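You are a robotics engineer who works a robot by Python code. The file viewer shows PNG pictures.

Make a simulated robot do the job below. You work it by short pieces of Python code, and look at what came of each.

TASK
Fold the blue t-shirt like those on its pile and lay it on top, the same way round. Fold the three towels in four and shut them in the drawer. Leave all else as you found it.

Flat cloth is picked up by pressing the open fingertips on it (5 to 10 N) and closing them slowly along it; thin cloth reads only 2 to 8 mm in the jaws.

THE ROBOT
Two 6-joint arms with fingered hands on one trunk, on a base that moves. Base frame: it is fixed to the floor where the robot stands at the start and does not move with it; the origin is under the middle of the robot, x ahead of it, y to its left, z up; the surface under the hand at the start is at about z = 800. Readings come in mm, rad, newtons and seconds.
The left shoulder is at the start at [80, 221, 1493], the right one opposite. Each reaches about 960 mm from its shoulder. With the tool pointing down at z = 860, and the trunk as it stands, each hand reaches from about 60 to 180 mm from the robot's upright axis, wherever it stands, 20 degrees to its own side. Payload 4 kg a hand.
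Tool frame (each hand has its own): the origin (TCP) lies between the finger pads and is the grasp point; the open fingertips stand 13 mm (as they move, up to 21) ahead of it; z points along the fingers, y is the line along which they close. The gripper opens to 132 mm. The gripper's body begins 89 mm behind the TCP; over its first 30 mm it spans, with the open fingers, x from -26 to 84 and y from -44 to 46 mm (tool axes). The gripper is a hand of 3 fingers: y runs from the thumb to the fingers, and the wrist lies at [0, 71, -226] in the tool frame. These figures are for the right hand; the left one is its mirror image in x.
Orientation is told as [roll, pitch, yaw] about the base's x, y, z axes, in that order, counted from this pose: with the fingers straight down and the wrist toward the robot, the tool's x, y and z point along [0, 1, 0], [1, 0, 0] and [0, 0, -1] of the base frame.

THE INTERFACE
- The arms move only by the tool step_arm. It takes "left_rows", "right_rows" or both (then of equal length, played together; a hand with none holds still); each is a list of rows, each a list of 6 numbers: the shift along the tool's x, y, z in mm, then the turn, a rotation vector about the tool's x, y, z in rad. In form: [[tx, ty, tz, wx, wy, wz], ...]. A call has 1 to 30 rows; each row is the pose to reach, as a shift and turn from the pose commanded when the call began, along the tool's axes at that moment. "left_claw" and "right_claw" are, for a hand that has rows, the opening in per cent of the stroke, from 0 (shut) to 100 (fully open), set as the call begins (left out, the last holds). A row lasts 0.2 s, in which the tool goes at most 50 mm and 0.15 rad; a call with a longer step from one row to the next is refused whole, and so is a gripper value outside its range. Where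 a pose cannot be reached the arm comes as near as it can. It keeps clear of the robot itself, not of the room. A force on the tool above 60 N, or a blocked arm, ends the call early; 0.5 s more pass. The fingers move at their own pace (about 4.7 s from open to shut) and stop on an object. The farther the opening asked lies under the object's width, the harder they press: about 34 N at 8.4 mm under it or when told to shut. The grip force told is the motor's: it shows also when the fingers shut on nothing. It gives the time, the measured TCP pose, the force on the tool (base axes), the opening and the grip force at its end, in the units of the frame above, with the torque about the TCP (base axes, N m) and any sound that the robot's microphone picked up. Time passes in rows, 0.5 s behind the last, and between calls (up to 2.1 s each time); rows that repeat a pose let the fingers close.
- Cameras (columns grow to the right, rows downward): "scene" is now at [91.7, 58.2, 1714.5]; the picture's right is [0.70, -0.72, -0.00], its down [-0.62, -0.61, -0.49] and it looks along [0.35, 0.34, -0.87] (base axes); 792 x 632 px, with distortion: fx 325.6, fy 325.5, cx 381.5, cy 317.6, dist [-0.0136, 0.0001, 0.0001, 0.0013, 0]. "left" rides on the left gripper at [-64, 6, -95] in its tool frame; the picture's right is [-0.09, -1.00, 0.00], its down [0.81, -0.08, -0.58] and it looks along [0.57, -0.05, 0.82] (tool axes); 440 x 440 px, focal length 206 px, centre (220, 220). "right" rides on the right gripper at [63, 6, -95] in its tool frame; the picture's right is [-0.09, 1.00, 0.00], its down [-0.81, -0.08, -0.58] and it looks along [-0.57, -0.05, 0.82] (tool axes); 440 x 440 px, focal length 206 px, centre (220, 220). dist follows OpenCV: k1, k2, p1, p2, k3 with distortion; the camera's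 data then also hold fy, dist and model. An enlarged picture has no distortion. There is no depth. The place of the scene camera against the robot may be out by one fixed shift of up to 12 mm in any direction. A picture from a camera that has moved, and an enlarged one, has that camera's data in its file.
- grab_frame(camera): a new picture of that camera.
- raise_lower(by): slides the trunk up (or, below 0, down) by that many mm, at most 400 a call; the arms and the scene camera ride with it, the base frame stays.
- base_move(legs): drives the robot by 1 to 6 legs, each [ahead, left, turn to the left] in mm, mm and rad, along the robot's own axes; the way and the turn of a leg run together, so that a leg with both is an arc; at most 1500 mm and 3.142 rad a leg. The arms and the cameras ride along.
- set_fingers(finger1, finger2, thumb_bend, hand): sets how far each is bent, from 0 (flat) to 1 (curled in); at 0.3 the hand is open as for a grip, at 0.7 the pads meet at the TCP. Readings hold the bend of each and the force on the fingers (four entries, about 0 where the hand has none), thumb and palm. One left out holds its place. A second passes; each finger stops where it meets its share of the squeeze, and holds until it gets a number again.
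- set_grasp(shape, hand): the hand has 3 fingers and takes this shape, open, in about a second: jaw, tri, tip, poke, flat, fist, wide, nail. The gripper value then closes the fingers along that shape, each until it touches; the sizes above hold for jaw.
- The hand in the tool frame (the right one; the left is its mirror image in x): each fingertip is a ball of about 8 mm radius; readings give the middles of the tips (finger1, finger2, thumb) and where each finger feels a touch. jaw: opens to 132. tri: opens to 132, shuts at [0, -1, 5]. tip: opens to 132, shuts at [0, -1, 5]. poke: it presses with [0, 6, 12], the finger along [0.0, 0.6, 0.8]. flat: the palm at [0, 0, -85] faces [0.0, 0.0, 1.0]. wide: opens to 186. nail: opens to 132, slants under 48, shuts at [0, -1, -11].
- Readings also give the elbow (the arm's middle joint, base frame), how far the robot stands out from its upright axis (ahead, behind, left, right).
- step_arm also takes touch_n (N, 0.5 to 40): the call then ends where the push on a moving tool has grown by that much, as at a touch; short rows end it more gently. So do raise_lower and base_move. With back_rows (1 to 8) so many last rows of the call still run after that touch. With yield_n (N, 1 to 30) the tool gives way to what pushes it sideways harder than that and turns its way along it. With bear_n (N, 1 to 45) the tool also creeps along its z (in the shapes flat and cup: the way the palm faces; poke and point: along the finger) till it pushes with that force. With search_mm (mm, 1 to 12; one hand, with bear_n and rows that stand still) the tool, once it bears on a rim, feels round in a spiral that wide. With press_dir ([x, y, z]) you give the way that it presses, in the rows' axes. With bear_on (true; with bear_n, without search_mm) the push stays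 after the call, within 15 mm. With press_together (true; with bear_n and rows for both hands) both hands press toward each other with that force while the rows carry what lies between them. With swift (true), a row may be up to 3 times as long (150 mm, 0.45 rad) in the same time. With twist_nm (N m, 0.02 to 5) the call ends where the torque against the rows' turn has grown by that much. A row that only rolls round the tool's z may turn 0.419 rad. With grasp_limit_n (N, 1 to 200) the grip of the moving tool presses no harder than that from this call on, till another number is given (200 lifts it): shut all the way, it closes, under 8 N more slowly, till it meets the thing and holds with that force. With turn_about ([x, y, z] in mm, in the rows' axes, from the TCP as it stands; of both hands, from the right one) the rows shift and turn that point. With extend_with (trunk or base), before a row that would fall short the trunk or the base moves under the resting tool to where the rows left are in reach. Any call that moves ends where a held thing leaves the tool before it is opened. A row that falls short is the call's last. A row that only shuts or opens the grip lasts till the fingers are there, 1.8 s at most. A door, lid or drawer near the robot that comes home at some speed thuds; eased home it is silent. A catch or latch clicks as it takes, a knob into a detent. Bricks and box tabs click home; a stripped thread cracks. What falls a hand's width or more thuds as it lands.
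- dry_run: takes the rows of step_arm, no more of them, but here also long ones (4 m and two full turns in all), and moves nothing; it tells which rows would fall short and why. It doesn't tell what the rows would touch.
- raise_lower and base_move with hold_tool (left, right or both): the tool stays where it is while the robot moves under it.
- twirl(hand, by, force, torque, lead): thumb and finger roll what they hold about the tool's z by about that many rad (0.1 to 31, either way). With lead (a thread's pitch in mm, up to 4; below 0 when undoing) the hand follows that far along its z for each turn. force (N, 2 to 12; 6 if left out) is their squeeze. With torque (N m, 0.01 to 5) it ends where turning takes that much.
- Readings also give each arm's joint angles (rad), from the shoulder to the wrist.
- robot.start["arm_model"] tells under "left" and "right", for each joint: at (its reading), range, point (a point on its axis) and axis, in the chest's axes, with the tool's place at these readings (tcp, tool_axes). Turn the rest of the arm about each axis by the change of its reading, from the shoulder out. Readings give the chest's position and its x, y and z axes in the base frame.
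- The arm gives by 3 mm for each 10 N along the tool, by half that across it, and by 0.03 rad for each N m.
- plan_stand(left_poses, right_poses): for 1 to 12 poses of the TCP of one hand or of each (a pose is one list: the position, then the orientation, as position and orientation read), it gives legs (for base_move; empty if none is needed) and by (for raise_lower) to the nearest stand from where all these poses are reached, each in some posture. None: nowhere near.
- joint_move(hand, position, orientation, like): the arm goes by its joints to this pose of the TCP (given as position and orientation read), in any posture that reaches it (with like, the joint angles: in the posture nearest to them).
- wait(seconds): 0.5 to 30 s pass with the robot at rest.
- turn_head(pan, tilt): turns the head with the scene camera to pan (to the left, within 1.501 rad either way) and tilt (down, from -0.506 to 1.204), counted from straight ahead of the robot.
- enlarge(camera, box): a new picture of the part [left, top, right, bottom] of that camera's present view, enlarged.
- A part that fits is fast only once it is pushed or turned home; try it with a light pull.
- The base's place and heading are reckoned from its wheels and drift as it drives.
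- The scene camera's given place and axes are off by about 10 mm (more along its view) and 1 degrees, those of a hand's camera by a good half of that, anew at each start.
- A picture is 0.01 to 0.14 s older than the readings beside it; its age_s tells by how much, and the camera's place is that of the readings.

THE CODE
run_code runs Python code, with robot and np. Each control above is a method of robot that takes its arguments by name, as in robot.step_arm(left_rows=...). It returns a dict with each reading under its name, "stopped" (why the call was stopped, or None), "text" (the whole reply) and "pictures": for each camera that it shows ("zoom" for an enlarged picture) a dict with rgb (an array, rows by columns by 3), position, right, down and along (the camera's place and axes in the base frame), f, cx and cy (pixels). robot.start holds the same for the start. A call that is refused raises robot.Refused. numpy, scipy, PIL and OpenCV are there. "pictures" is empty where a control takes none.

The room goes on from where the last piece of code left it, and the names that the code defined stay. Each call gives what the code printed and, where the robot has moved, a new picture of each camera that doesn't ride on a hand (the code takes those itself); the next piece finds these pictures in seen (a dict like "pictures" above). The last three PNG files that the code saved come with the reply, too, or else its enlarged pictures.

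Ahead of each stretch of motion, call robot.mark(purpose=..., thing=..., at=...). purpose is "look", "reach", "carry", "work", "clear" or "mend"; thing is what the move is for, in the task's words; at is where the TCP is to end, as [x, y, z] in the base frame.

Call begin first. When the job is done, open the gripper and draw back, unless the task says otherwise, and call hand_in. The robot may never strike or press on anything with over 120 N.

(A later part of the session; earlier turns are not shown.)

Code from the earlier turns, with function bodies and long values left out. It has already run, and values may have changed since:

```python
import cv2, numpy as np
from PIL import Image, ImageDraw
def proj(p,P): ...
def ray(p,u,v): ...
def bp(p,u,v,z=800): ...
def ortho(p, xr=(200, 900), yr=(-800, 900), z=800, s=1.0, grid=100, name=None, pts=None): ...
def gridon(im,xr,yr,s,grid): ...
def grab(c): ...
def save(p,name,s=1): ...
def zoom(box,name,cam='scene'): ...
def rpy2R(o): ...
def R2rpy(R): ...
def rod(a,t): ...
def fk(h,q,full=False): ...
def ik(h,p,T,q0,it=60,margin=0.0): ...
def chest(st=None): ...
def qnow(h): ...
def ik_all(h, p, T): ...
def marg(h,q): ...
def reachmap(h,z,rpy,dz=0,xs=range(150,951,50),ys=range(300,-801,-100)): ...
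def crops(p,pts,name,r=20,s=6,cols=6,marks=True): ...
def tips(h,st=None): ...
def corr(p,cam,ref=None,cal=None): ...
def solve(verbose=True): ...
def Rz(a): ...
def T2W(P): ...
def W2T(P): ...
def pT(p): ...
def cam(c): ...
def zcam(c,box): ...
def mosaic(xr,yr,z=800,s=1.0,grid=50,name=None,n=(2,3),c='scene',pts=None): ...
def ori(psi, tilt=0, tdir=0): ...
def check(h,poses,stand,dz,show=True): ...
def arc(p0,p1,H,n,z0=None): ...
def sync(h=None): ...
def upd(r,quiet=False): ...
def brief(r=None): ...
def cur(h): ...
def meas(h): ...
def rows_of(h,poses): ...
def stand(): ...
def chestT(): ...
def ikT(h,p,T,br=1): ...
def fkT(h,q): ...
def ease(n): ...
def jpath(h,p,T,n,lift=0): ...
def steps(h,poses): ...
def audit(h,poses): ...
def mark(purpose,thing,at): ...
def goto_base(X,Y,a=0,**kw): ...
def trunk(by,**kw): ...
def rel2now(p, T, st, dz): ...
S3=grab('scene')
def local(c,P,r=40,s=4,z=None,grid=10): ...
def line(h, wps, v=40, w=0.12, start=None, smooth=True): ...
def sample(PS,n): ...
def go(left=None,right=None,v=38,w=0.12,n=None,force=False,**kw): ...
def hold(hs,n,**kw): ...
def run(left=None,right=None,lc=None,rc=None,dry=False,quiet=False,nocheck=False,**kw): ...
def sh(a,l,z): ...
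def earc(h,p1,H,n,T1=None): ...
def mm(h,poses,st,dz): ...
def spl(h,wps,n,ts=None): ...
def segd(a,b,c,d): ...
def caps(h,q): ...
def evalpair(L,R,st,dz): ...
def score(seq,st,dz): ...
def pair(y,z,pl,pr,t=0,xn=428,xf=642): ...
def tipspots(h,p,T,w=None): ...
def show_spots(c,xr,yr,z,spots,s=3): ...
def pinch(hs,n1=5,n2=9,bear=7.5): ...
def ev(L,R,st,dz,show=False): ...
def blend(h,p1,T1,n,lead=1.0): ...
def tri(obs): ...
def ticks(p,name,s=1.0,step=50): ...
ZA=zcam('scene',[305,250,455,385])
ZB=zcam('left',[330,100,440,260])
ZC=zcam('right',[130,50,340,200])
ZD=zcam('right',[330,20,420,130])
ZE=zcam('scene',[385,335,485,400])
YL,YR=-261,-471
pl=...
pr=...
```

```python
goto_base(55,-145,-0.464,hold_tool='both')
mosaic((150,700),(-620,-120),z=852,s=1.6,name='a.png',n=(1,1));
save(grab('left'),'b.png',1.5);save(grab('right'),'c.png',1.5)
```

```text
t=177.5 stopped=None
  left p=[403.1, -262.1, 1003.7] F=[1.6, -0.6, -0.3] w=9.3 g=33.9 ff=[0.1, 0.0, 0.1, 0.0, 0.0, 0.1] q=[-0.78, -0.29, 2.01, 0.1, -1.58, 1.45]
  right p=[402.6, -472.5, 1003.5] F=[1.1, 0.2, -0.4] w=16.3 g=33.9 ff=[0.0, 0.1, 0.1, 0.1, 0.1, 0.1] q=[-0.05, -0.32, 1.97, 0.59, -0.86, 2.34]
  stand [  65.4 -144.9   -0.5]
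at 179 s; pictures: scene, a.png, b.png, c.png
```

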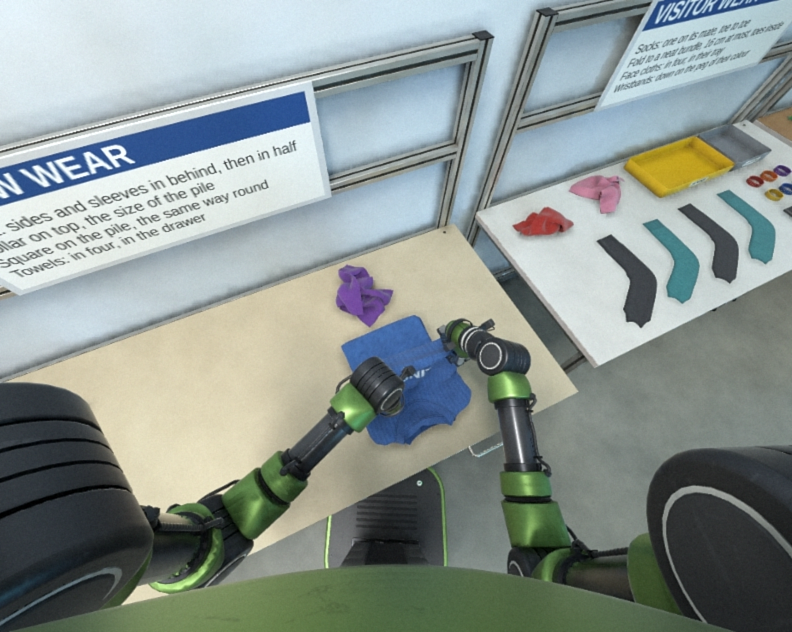

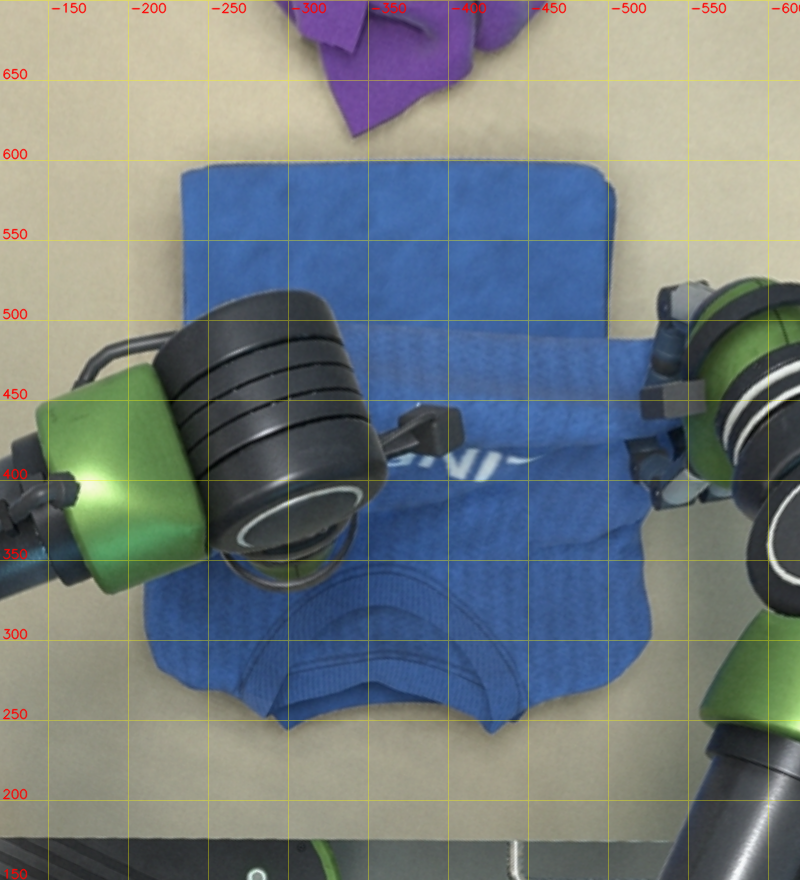

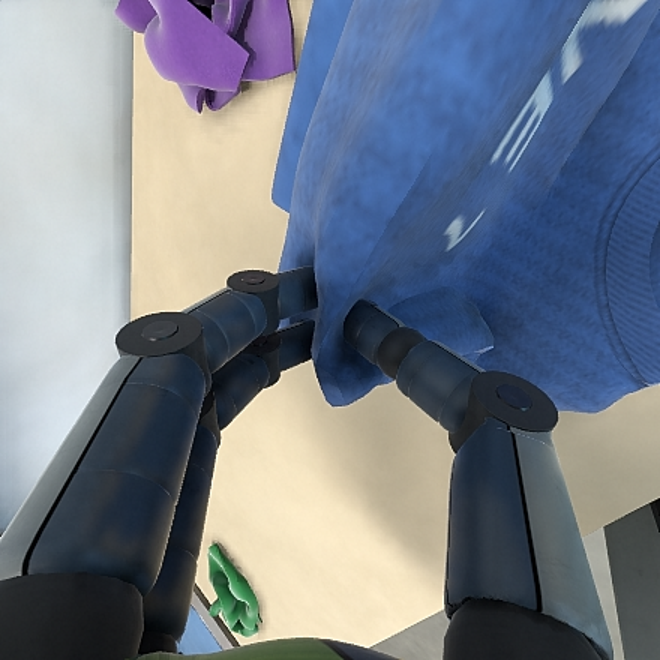

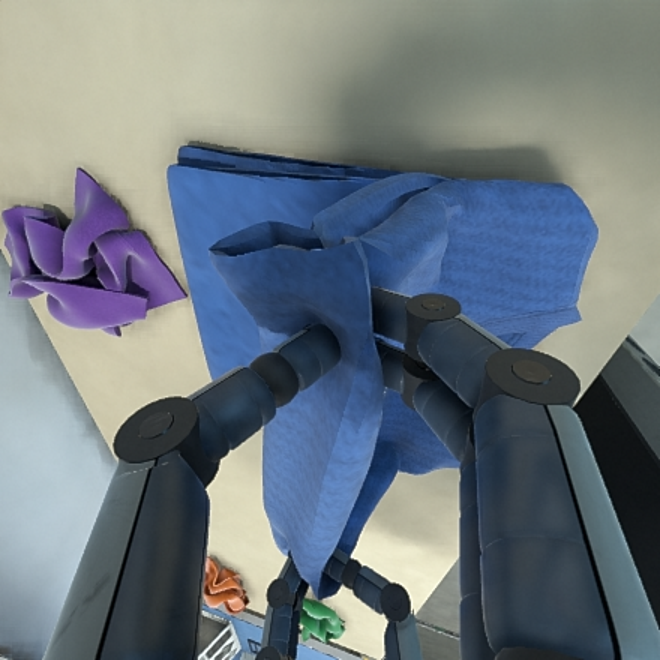

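```python
YL,YR=-262,-471
pl=spl('left',[([470,YL,935],ori(15,20,0)),([522,YL,882],ori(15,3,0))],10)
pr=spl('right',[([470,YR,935],ori(-171,9,0)),([522,YR,882],ori(-171,0,0))],10)
audit('left',pl);audit('right',pr)
run(pl,pr)
mosaic((150,700),(-620,-120),z=865,s=1.6,name='a.png',n=(1,1));
save(grab('left'),'b.png',1.5);save(grab('right'),'c.png',1.5)
```

```text
left n 10 steps [21.5  0.1] min margin 0.25 at 9 min z 882 elbow z 1206
right n 10 steps [21.5  0. ] min margin 0.47 at 9 min z 882 elbow z 1205
t=183.6 stopped=None
  left p=[522.8, -261.9, 881.7] F=[0.1, 0.0, 1.0] w=9.6 g=34.2 ff=[0.1, 0.0, 0.0, 0.0, 0.0, 0.0] q=[-0.18, 0.17, 1.2, 0.51, -1.76, 0.9]
  right p=[522.3, -470.7, 881.5] F=[-0.1, 0.2, 0.2] w=16.3 g=33.9 ff=[0.0, 0.0, 0.1, 0.0, 0.1, 0.1] q=[-0.22, 0.16, 1.19, 0.38, -0.73, 2.54]
  TEXT: left joints allow a turn about the tool's z of: [4.014, -1.92] | right joints allow a turn about the tool's z of: [0.175, -1.92]
at 184 s; pictures: scene, a.png, b.png, c.png
```

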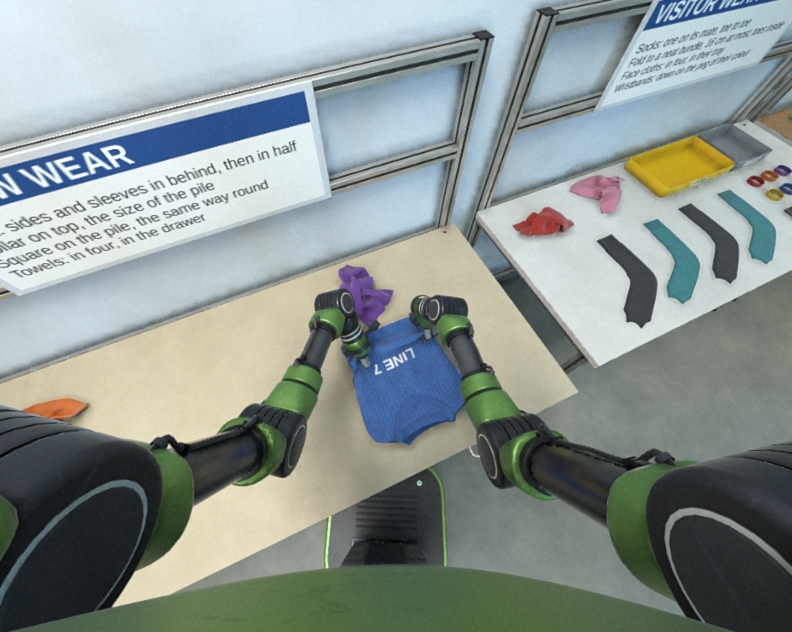

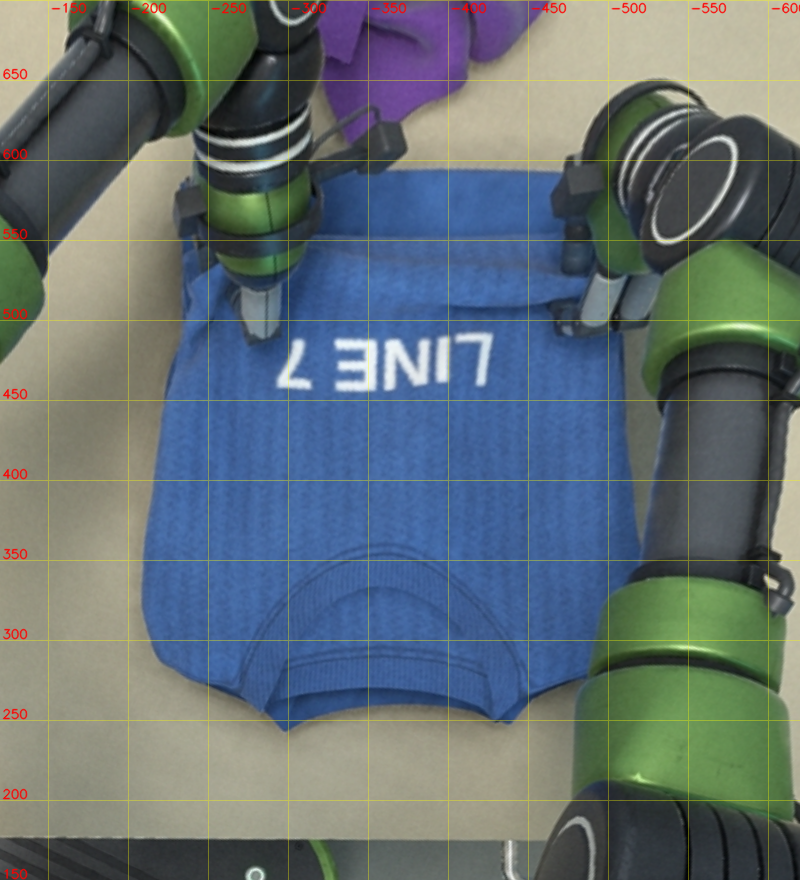

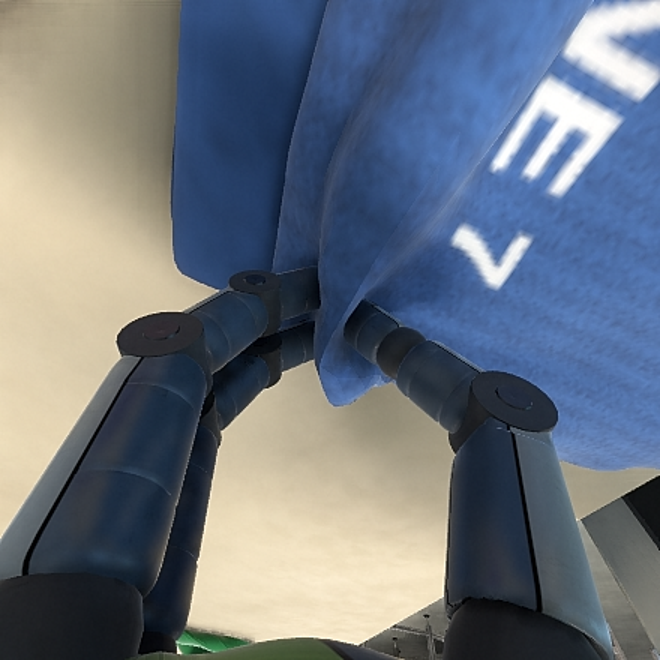

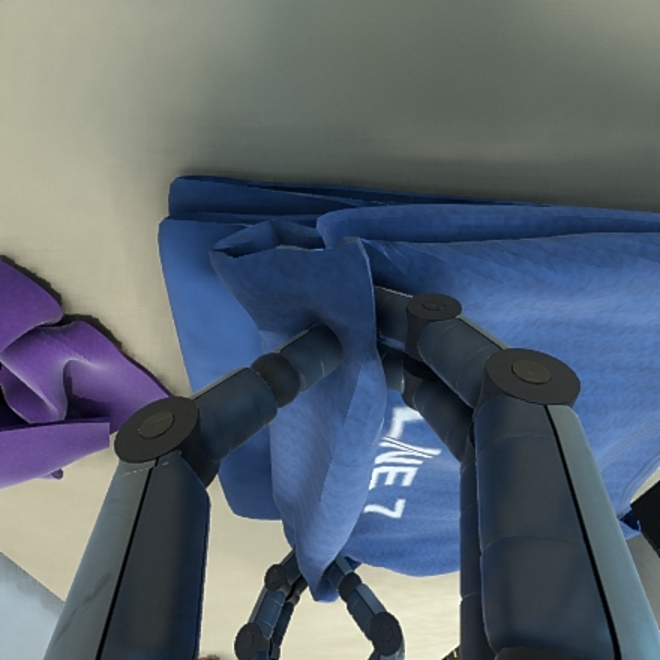

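```python
go([([521,YL,874],ori(15))],[([521,YR,874],ori(-171))],n=2)
mark('clear','blue t-shirt',[545,YL,930])
pl=[(np.array([521+min(1,(i+2)/8)*24,YL+min(1,(i+2)/8)*5,873.5]),ori(15)) for i in range(8)]
pr=[(np.array([521+min(1,(i+2)/8)*21,YR+min(1,(i+2)/8)*3,873.5]),ori(-171)) for i in range(8)]
run(pl,pr,lc=45,rc=45)
mosaic((150,700),(-620,-120),z=865,s=1.6,name='a.png',n=(1,1));
save(grab('left'),'b.png',1.5);save(grab('right'),'c.png',1.5)
```

```text
left n 2 steps [4. 0.] min margin 0.24 at 1 min z 874 elbow z 1222
right n 2 steps [4. 0.] min margin 0.47 at 0 min z 874 elbow z 1220
t=185.5 stopped=None
  left p=[521.6, -262.1, 874.8] F=[0.5, -0.7, 2.0] w=9.6 g=33.9 ff=[0.1, 0.1, 0.1, 0.0, 0.0, 0.1] q=[-0.17, 0.21, 1.11, 0.54, -1.77, 0.88]
  right p=[521.7, -470.8, 874.1] F=[0.5, 0.1, 0.8] w=16.3 g=34.6 ff=[0.1, 0.1, 0.0, 0.1, 0.0, 0.0] q=[-0.22, 0.17, 1.16, 0.39, -0.71, 2.52]
  TEXT: left joints allow a turn about the tool's z of: [4.014, -1.92] | right joints allow a turn about the tool's z of: [0.175, -1.745]
t=187.3 stopped=None
  left p=[545.1, -256.4, 873.5] F=[-0.7, -0.6, 0.4] w=59.8 g=0.1 ff=[0.0, 0.1, 0.1, 0.1, 0.0, 0.1] q=[-0.13, 0.26, 1.03, 0.52, -1.77, 0.83]
  right p=[542.5, -468.2, 872.6] F=[0.1, -0.3, 0.1] w=59.5 g=0.1 ff=[0.0, 0.0, 0.1, 0.0, 0.0, 0.1] q=[-0.24, 0.23, 1.07, 0.39, -0.68, 2.53]
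  TEXT: left joints allow a turn about the tool's z of: [4.014, -2.094] | right joints allow a turn about the tool's z of: [0.175, -1.396]
at 188 s; pictures: scene, a.png, b.png, c.png
```

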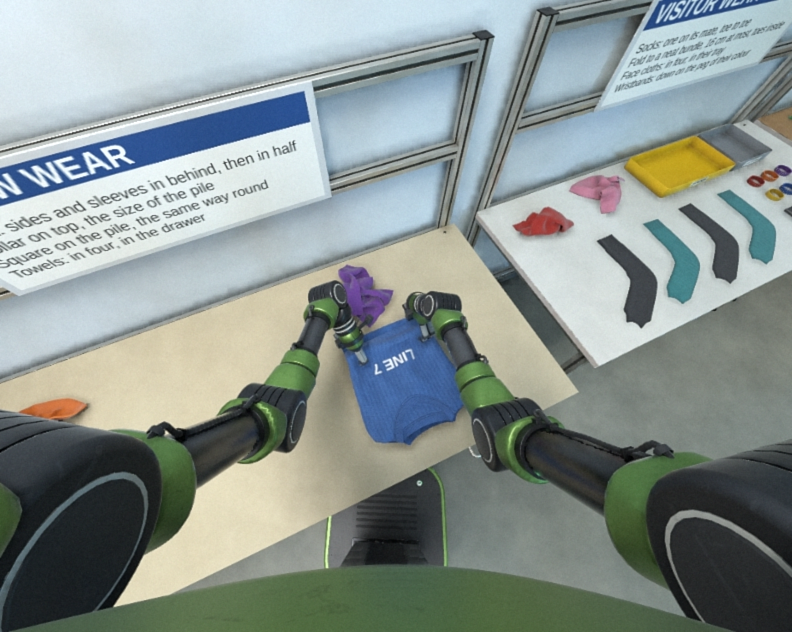

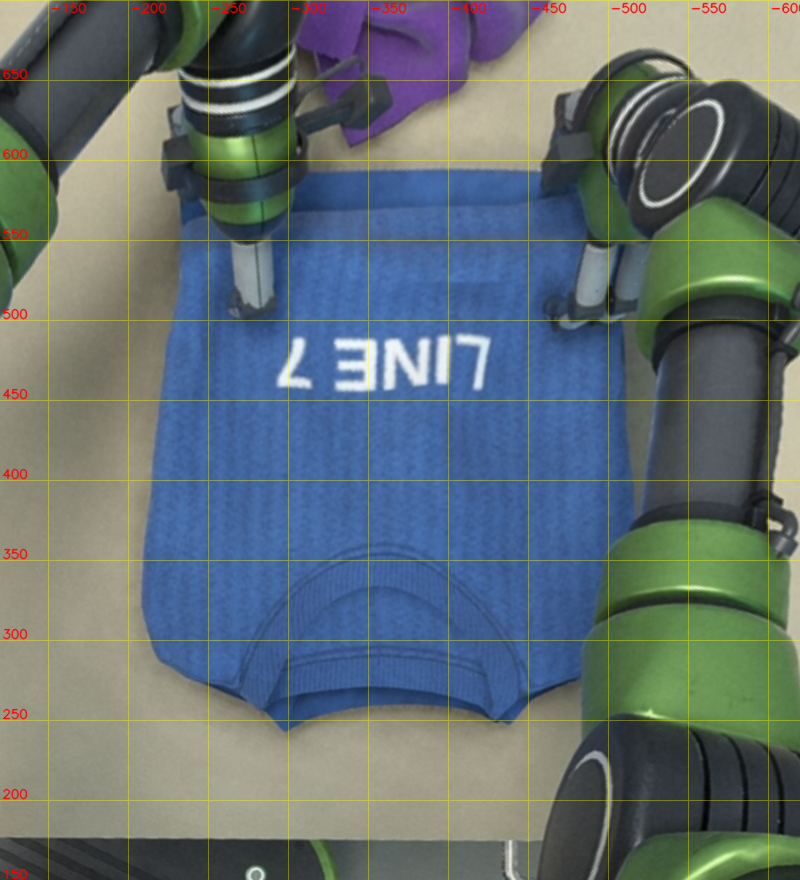

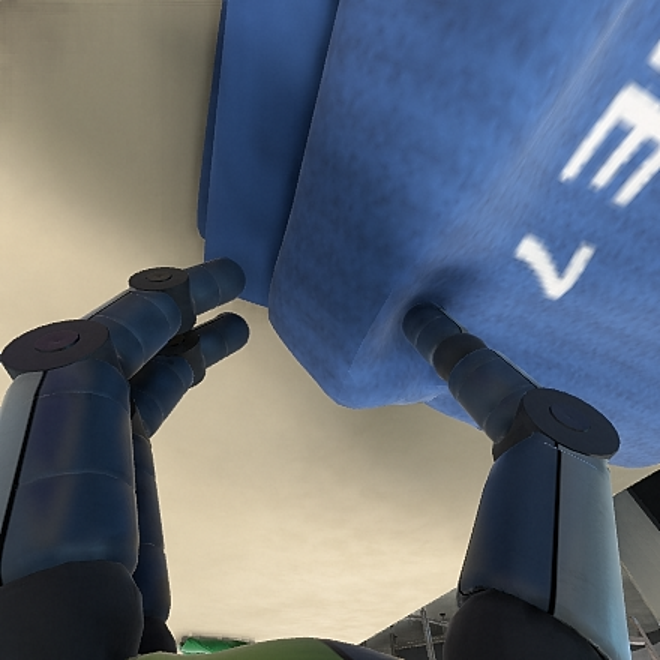

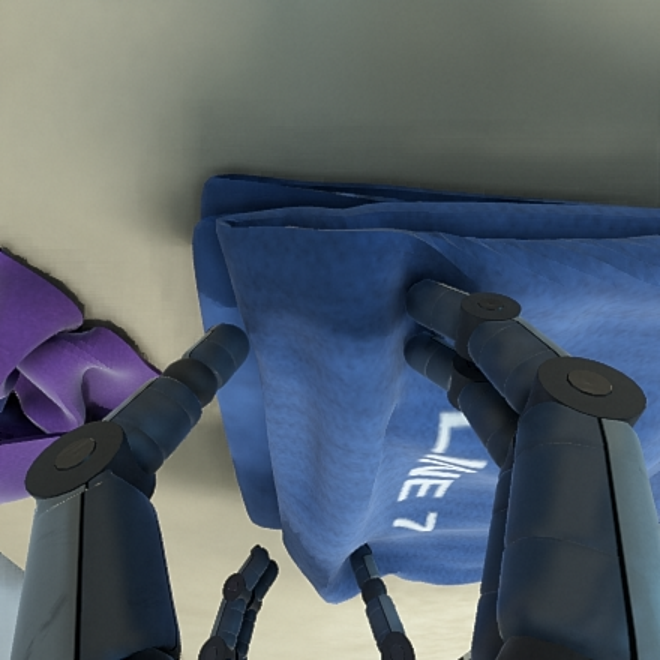

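```python
go([([548,YL+5,905],ori(15)),([556,YL+5,925],ori(15,8,0))],[([545,YR+3,905],ori(-171)),([553,YR+3,925],ori(-171))],n=5)
mosaic((150,700),(-620,-120),z=870,s=1.6,name='a.png',n=(1,1));
save(grab('left'),'b.png',1.5);save(grab('right'),'c.png',1.5)
```

```text
left n 5 steps [16.7  0.1] min margin 0.16 at 2 min z 885 elbow z 1219
right n 5 steps [12.9  0. ] min margin 0.38 at 4 min z 882 elbow z 1224
t=189.1 stopped=None
  left p=[556.6, -257.2, 924.7] F=[0.1, -0.3, 0.1] w=59.2 g=0.0 ff=[0.0, 0.0, 0.0, 0.0, 0.0, 0.1] q=[-0.16, 0.16, 1.35, 0.46, -1.83, 0.92]
  right p=[553.8, -468.1, 924.7] F=[0.0, 0.1, 0.3] w=59.5 g=0.0 ff=[0.0, 0.0, 0.0, 0.0, 0.0, 0.0] q=[-0.25, 0.22, 1.25, 0.32, -0.83, 2.62]
  TEXT: left joints allow a turn about the tool's z of: [0.524, -1.92] | right joints allow a turn about the tool's z of: [0.175, -2.094]
at 189 s; pictures: scene, a.png, b.png, c.png
```

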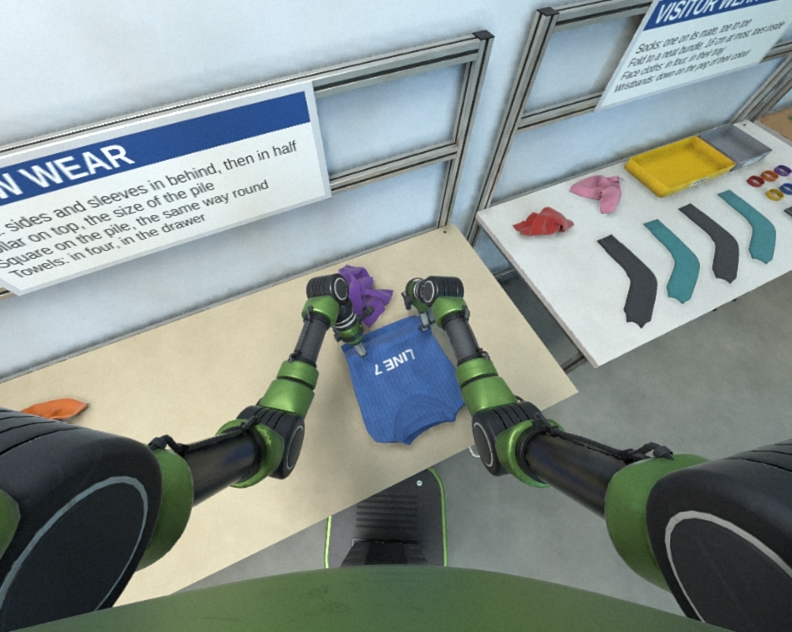

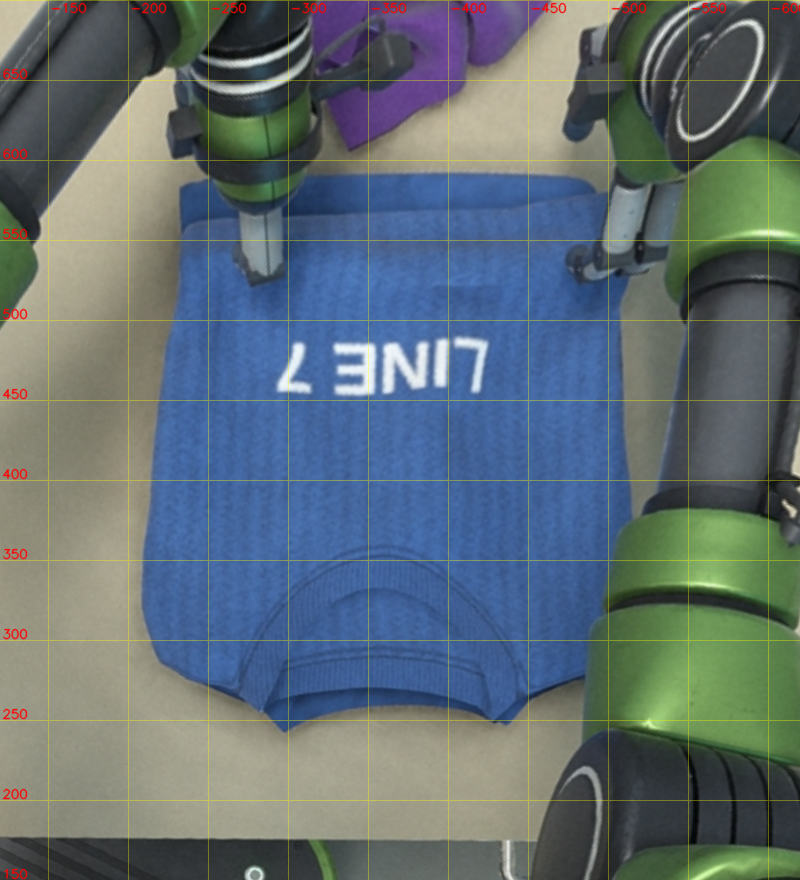

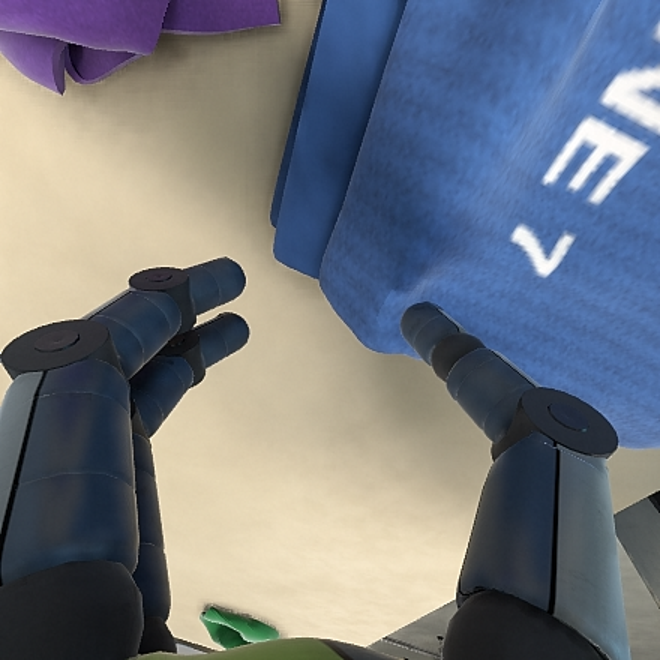

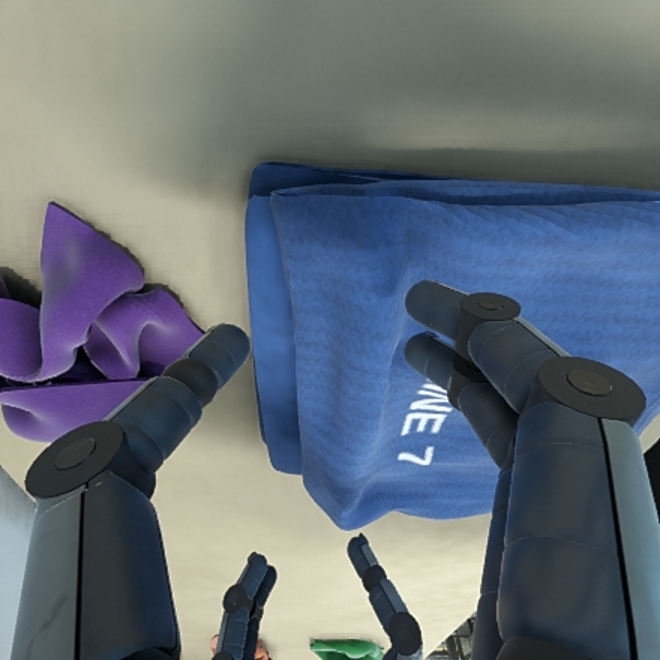

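```python
mark('work','blue t-shirt',[572,YL,876])
go([([546,YL,915],ori(15,6,0)),([544,YL,895],ori(15,3,0))],[([553,YR+3,915],ori(-171)),([552,YR+3,895],ori(-171))],n=8,lc=5,rc=5,quiet=True)
go([([545,YL,875],ori(15,3,0))],[([553,YR+3,875],ori(-171))],n=3)
go([([570,YL,874],ori(15,3,0))],[([572,YR+3,874],ori(-171))],n=5)
mosaic((150,700),(-620,-120),z=870,s=1.6,name='a.png',n=(1,1));
save(grab('left'),'b.png',1.5);save(grab('right'),'c.png',1.5)
```

```text
left n 8 steps [5.3 0. ] min margin 0.18 at 0 min z 895 elbow z 1219
right n 8 steps [4.5 0. ] min margin 0.38 at 0 min z 895 elbow z 1226
left n 3 steps [8. 0.] min margin 0.23 at 0 min z 875 elbow z 1226
right n 3 steps [8. 0.] min margin 0.44 at 0 min z 875 elbow z 1229
t=192.2 stopped=None
  left p=[545.3, -261.5, 875.0] F=[0.1, -0.1, 1.4] w=7.0 g=0.0 ff=[0.1, 0.1, 0.1, 0.0, 0.0, 0.1] q=[-0.16, 0.24, 1.09, 0.49, -1.74, 0.86]
  right p=[553.3, -468.0, 875.0] F=[0.7, 0.0, 1.0] w=7.0 g=0.1 ff=[0.0, 0.1, 0.1, 0.0, 0.1, 0.1] q=[-0.24, 0.27, 1.03, 0.39, -0.67, 2.54]
  TEXT: left joints allow a turn about the tool's z of: [4.014, -1.92] | right joints allow a turn about the tool's z of: [0.175, -1.396]
left n 5 steps [6.1 0. ] min margin 0.28 at 0 min z 874 elbow z 1230
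right n 5 steps [4.6 0. ] min margin 0.47 at 0 min z 874 elbow z 1234
t=193.8 stopped=None
  left p=[570.3, -261.8, 874.0] F=[-0.8, -0.6, 0.4] w=7.0 g=0.0 ff=[0.1, 0.0, 0.0, 0.0, 0.0, 0.1] q=[-0.13, 0.3, 0.99, 0.48, -1.72, 0.82]
  right p=[572.8, -467.5, 873.6] F=[0.2, -0.2, 0.5] w=7.0 g=0.1 ff=[0.1, 0.1, 0.0, 0.1, 0.0, 0.1] q=[-0.26, 0.33, 0.93, 0.4, -0.63, 2.53]
  TEXT: left joints allow a turn about the tool's z of: [4.014, -2.094] | right joints allow a turn about the tool's z of: [0.175, -1.047]
at 194 s; pictures: scene, a.png, b.png, c.png
```

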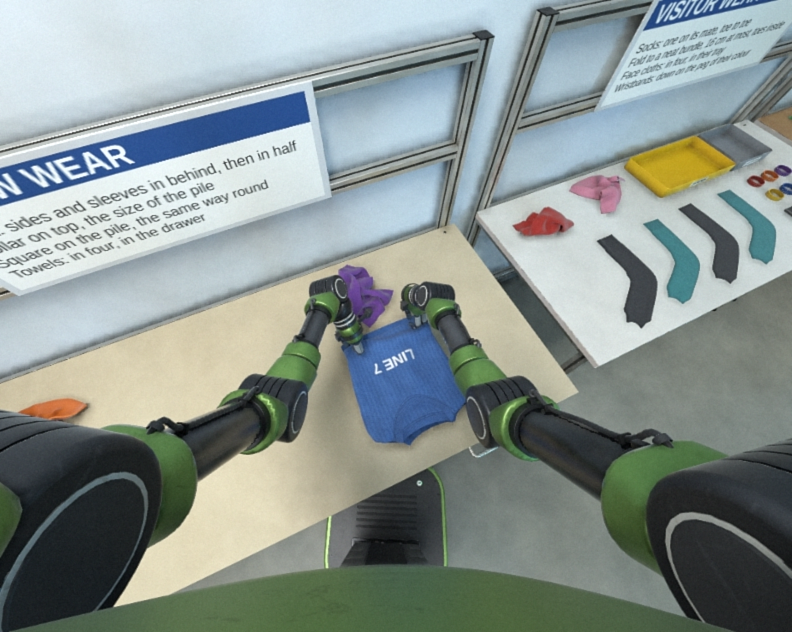

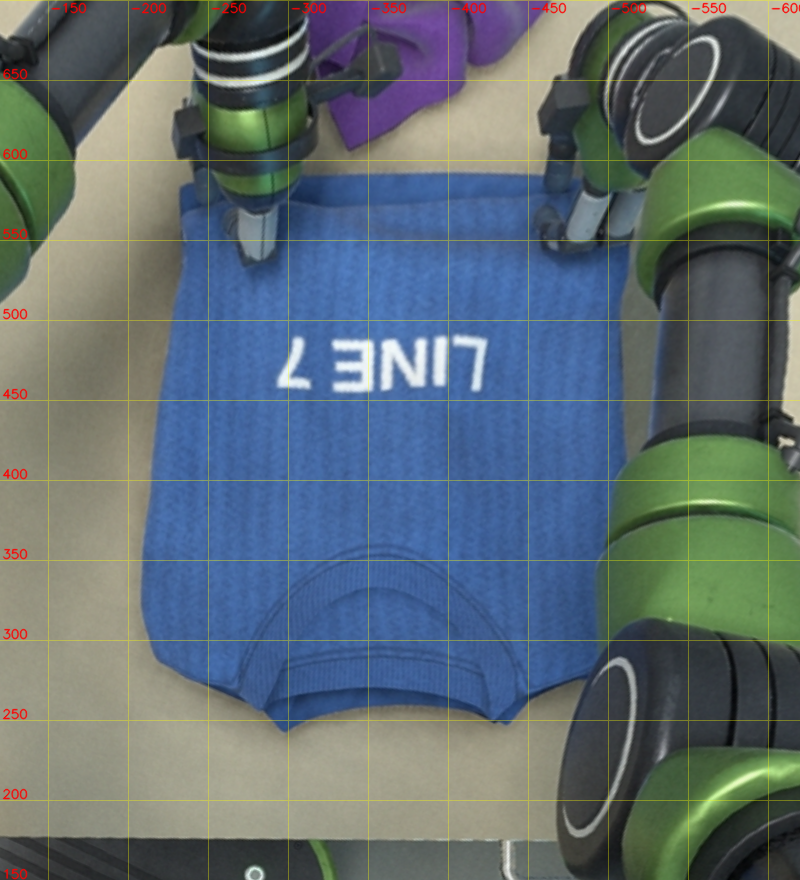

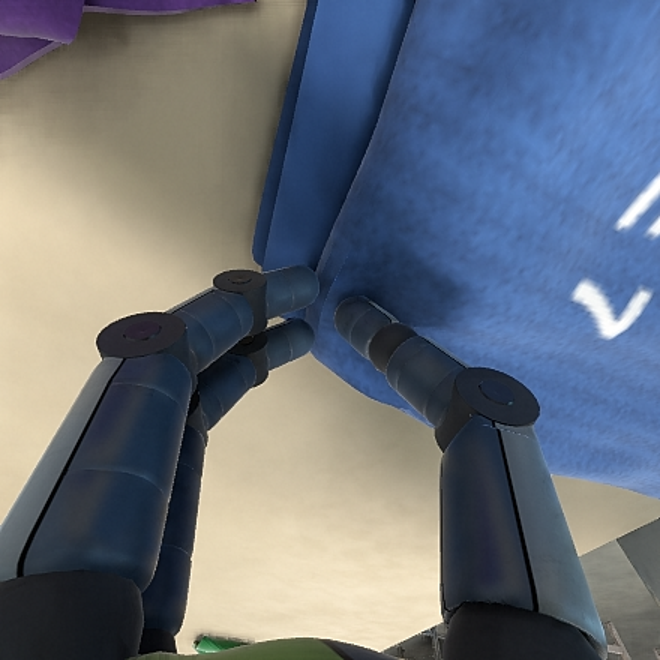

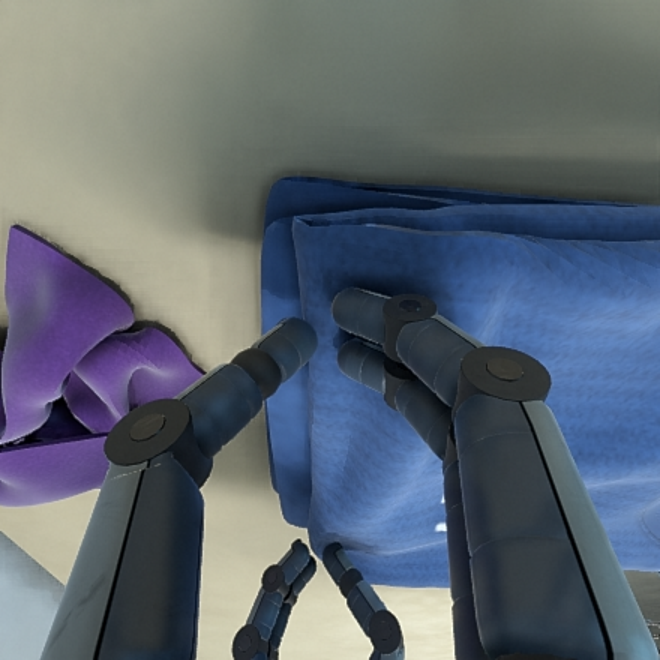

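```python
mark('clear','blue t-shirt',[520,-120,1000])
pl=spl('left',[([570,YL,905],ori(18,8,0)),([545,-200,965],ori(45,15,0)),([520,-90,1000],ori(80,5,0))],14,ts=[0,0.7,1.8,3])
pr=spl('right',[([573,YR+3,905],ori(-171)),([560,-520,965],ori(-165)),([530,-600,1000],ori(-160))],14,ts=[0,0.7,1.8,3])
audit('left',pl);audit('right',pr)
run(pl,pr,lc=31,rc=31)
mosaic((150,700),(-620,-120),z=870,s=1.6,name='a.png',n=(1,1));
mosaic((600,960),(-560,-200),z=820,s=2.6,name='b.png',n=(1,1));
im=np.hstack([grab('left')['rgb'],grab('right')['rgb']]);Image.fromarray(im).resize((1320,660)).save('c.png')
```

```text
left n 14 steps [25.6  0.1] min margin 0.27 at 3 min z 880 elbow z 1206
right n 14 steps [22.4  0. ] min margin 0.41 at 3 min z 880 elbow z 1232
t=197.5 stopped=None
  left p=[520.5, -90.2, 1000.0] F=[-0.3, -0.8, 0.1] w=42.2 g=0.0 ff=[0.0, 0.0, 0.0, 0.0, 0.1, 0.0] q=[0.34, -0.28, 2.0, 0.69, -1.65, 1.58]
  right p=[530.4, -599.9, 999.8] F=[0.3, 0.4, 0.0] w=39.4 g=0.0 ff=[0.1, 0.1, 0.1, 0.1, 0.0, 0.0] q=[0.06, 0.3, 1.36, 0.55, -1.22, 2.19]
  TEXT: left joints allow a turn about the tool's z of: [0.524, -1.222] | right joints allow a turn about the tool's z of: [0.524, -1.745]
at 197 s; pictures: scene, a.png, b.png, c.png
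```

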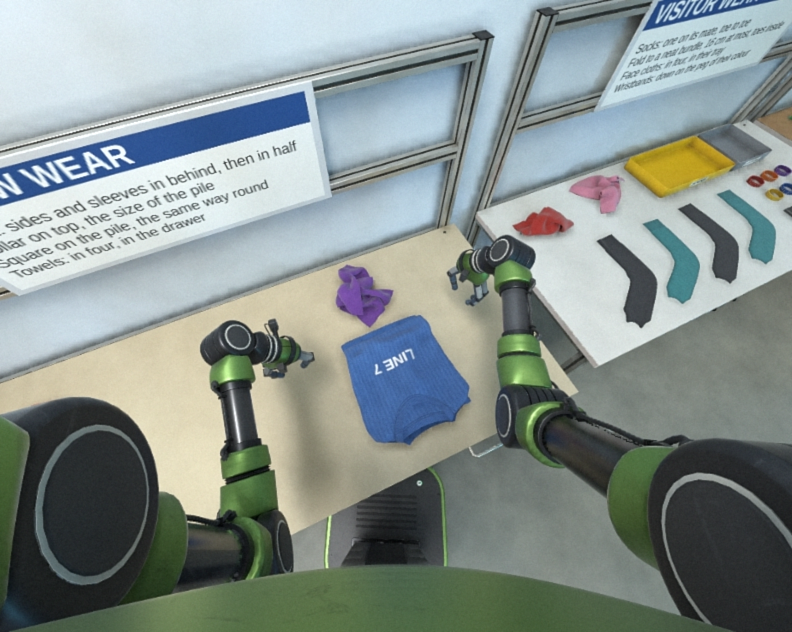

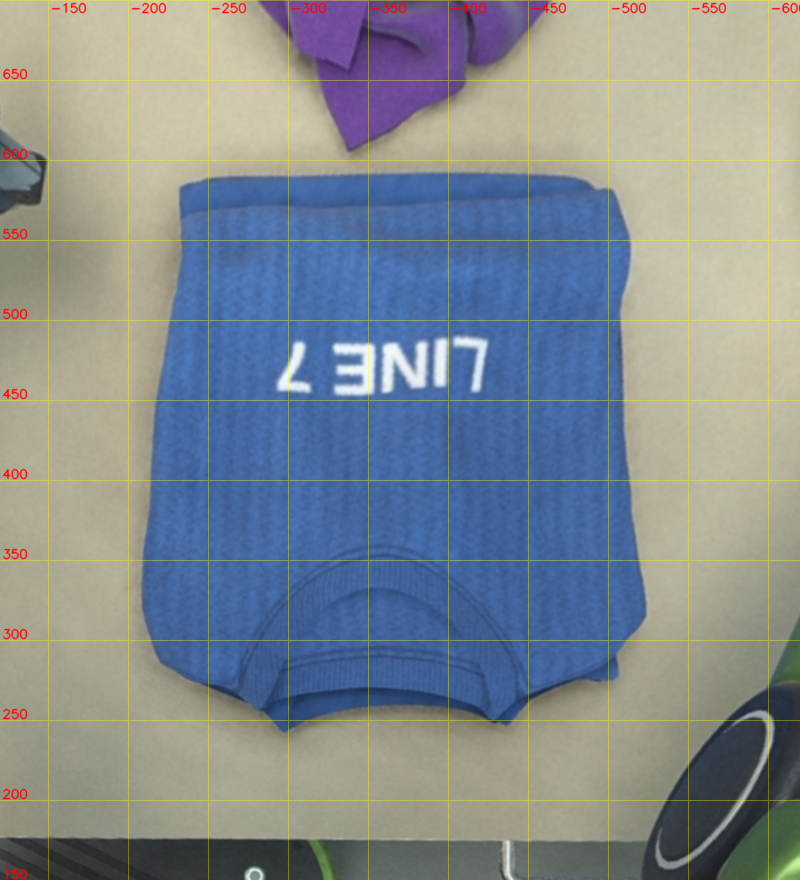

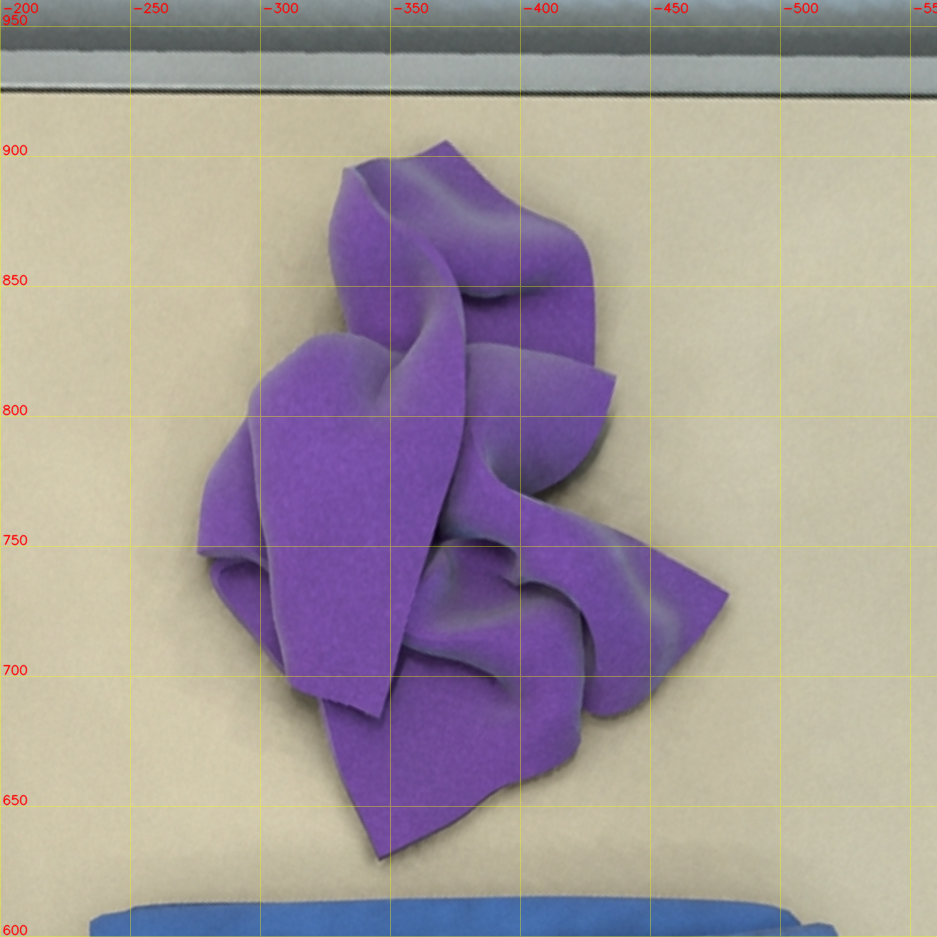

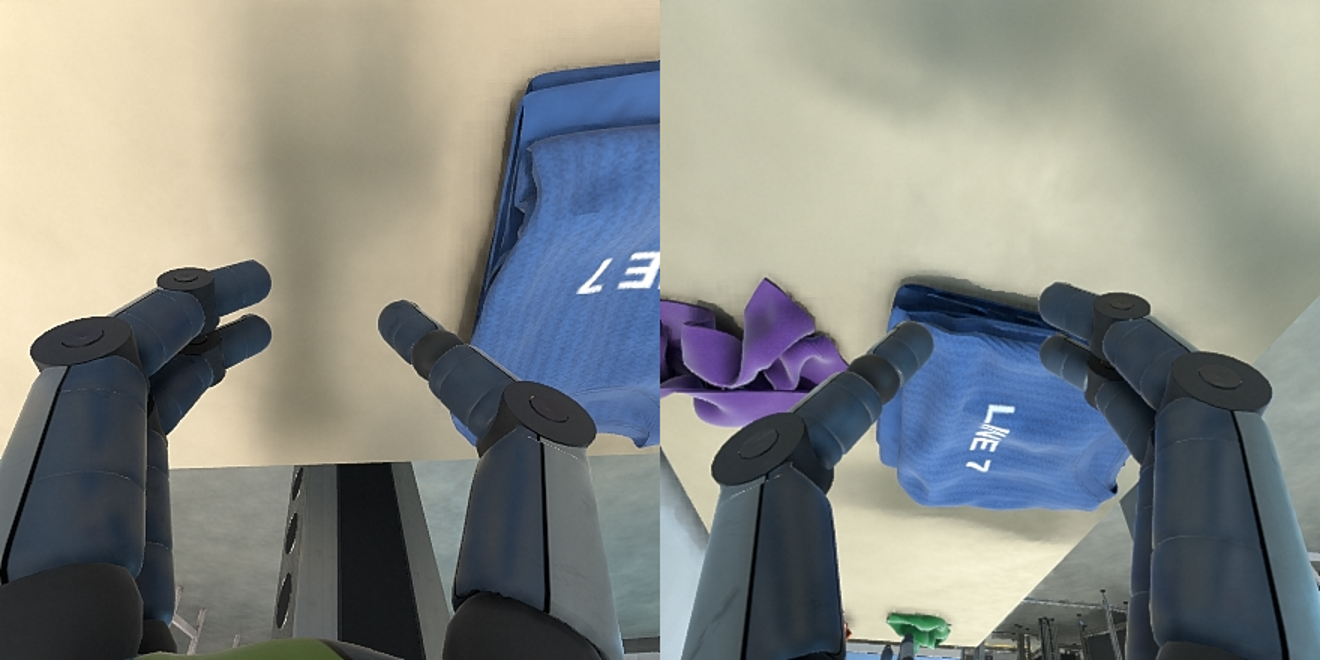

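```python
ZA=zcam('scene',[330,305,480,455]);ticks(ZA,'a.png',1.2)
ZB=zcam('left',[290,30,440,310]);ticks(ZB,'b.png',2)
ZC=zcam('right',[135,170,325,355]);ticks(ZC,'c.png',2)
```

```text
at 197 s; pictures: a.png, b.png, c.png
```

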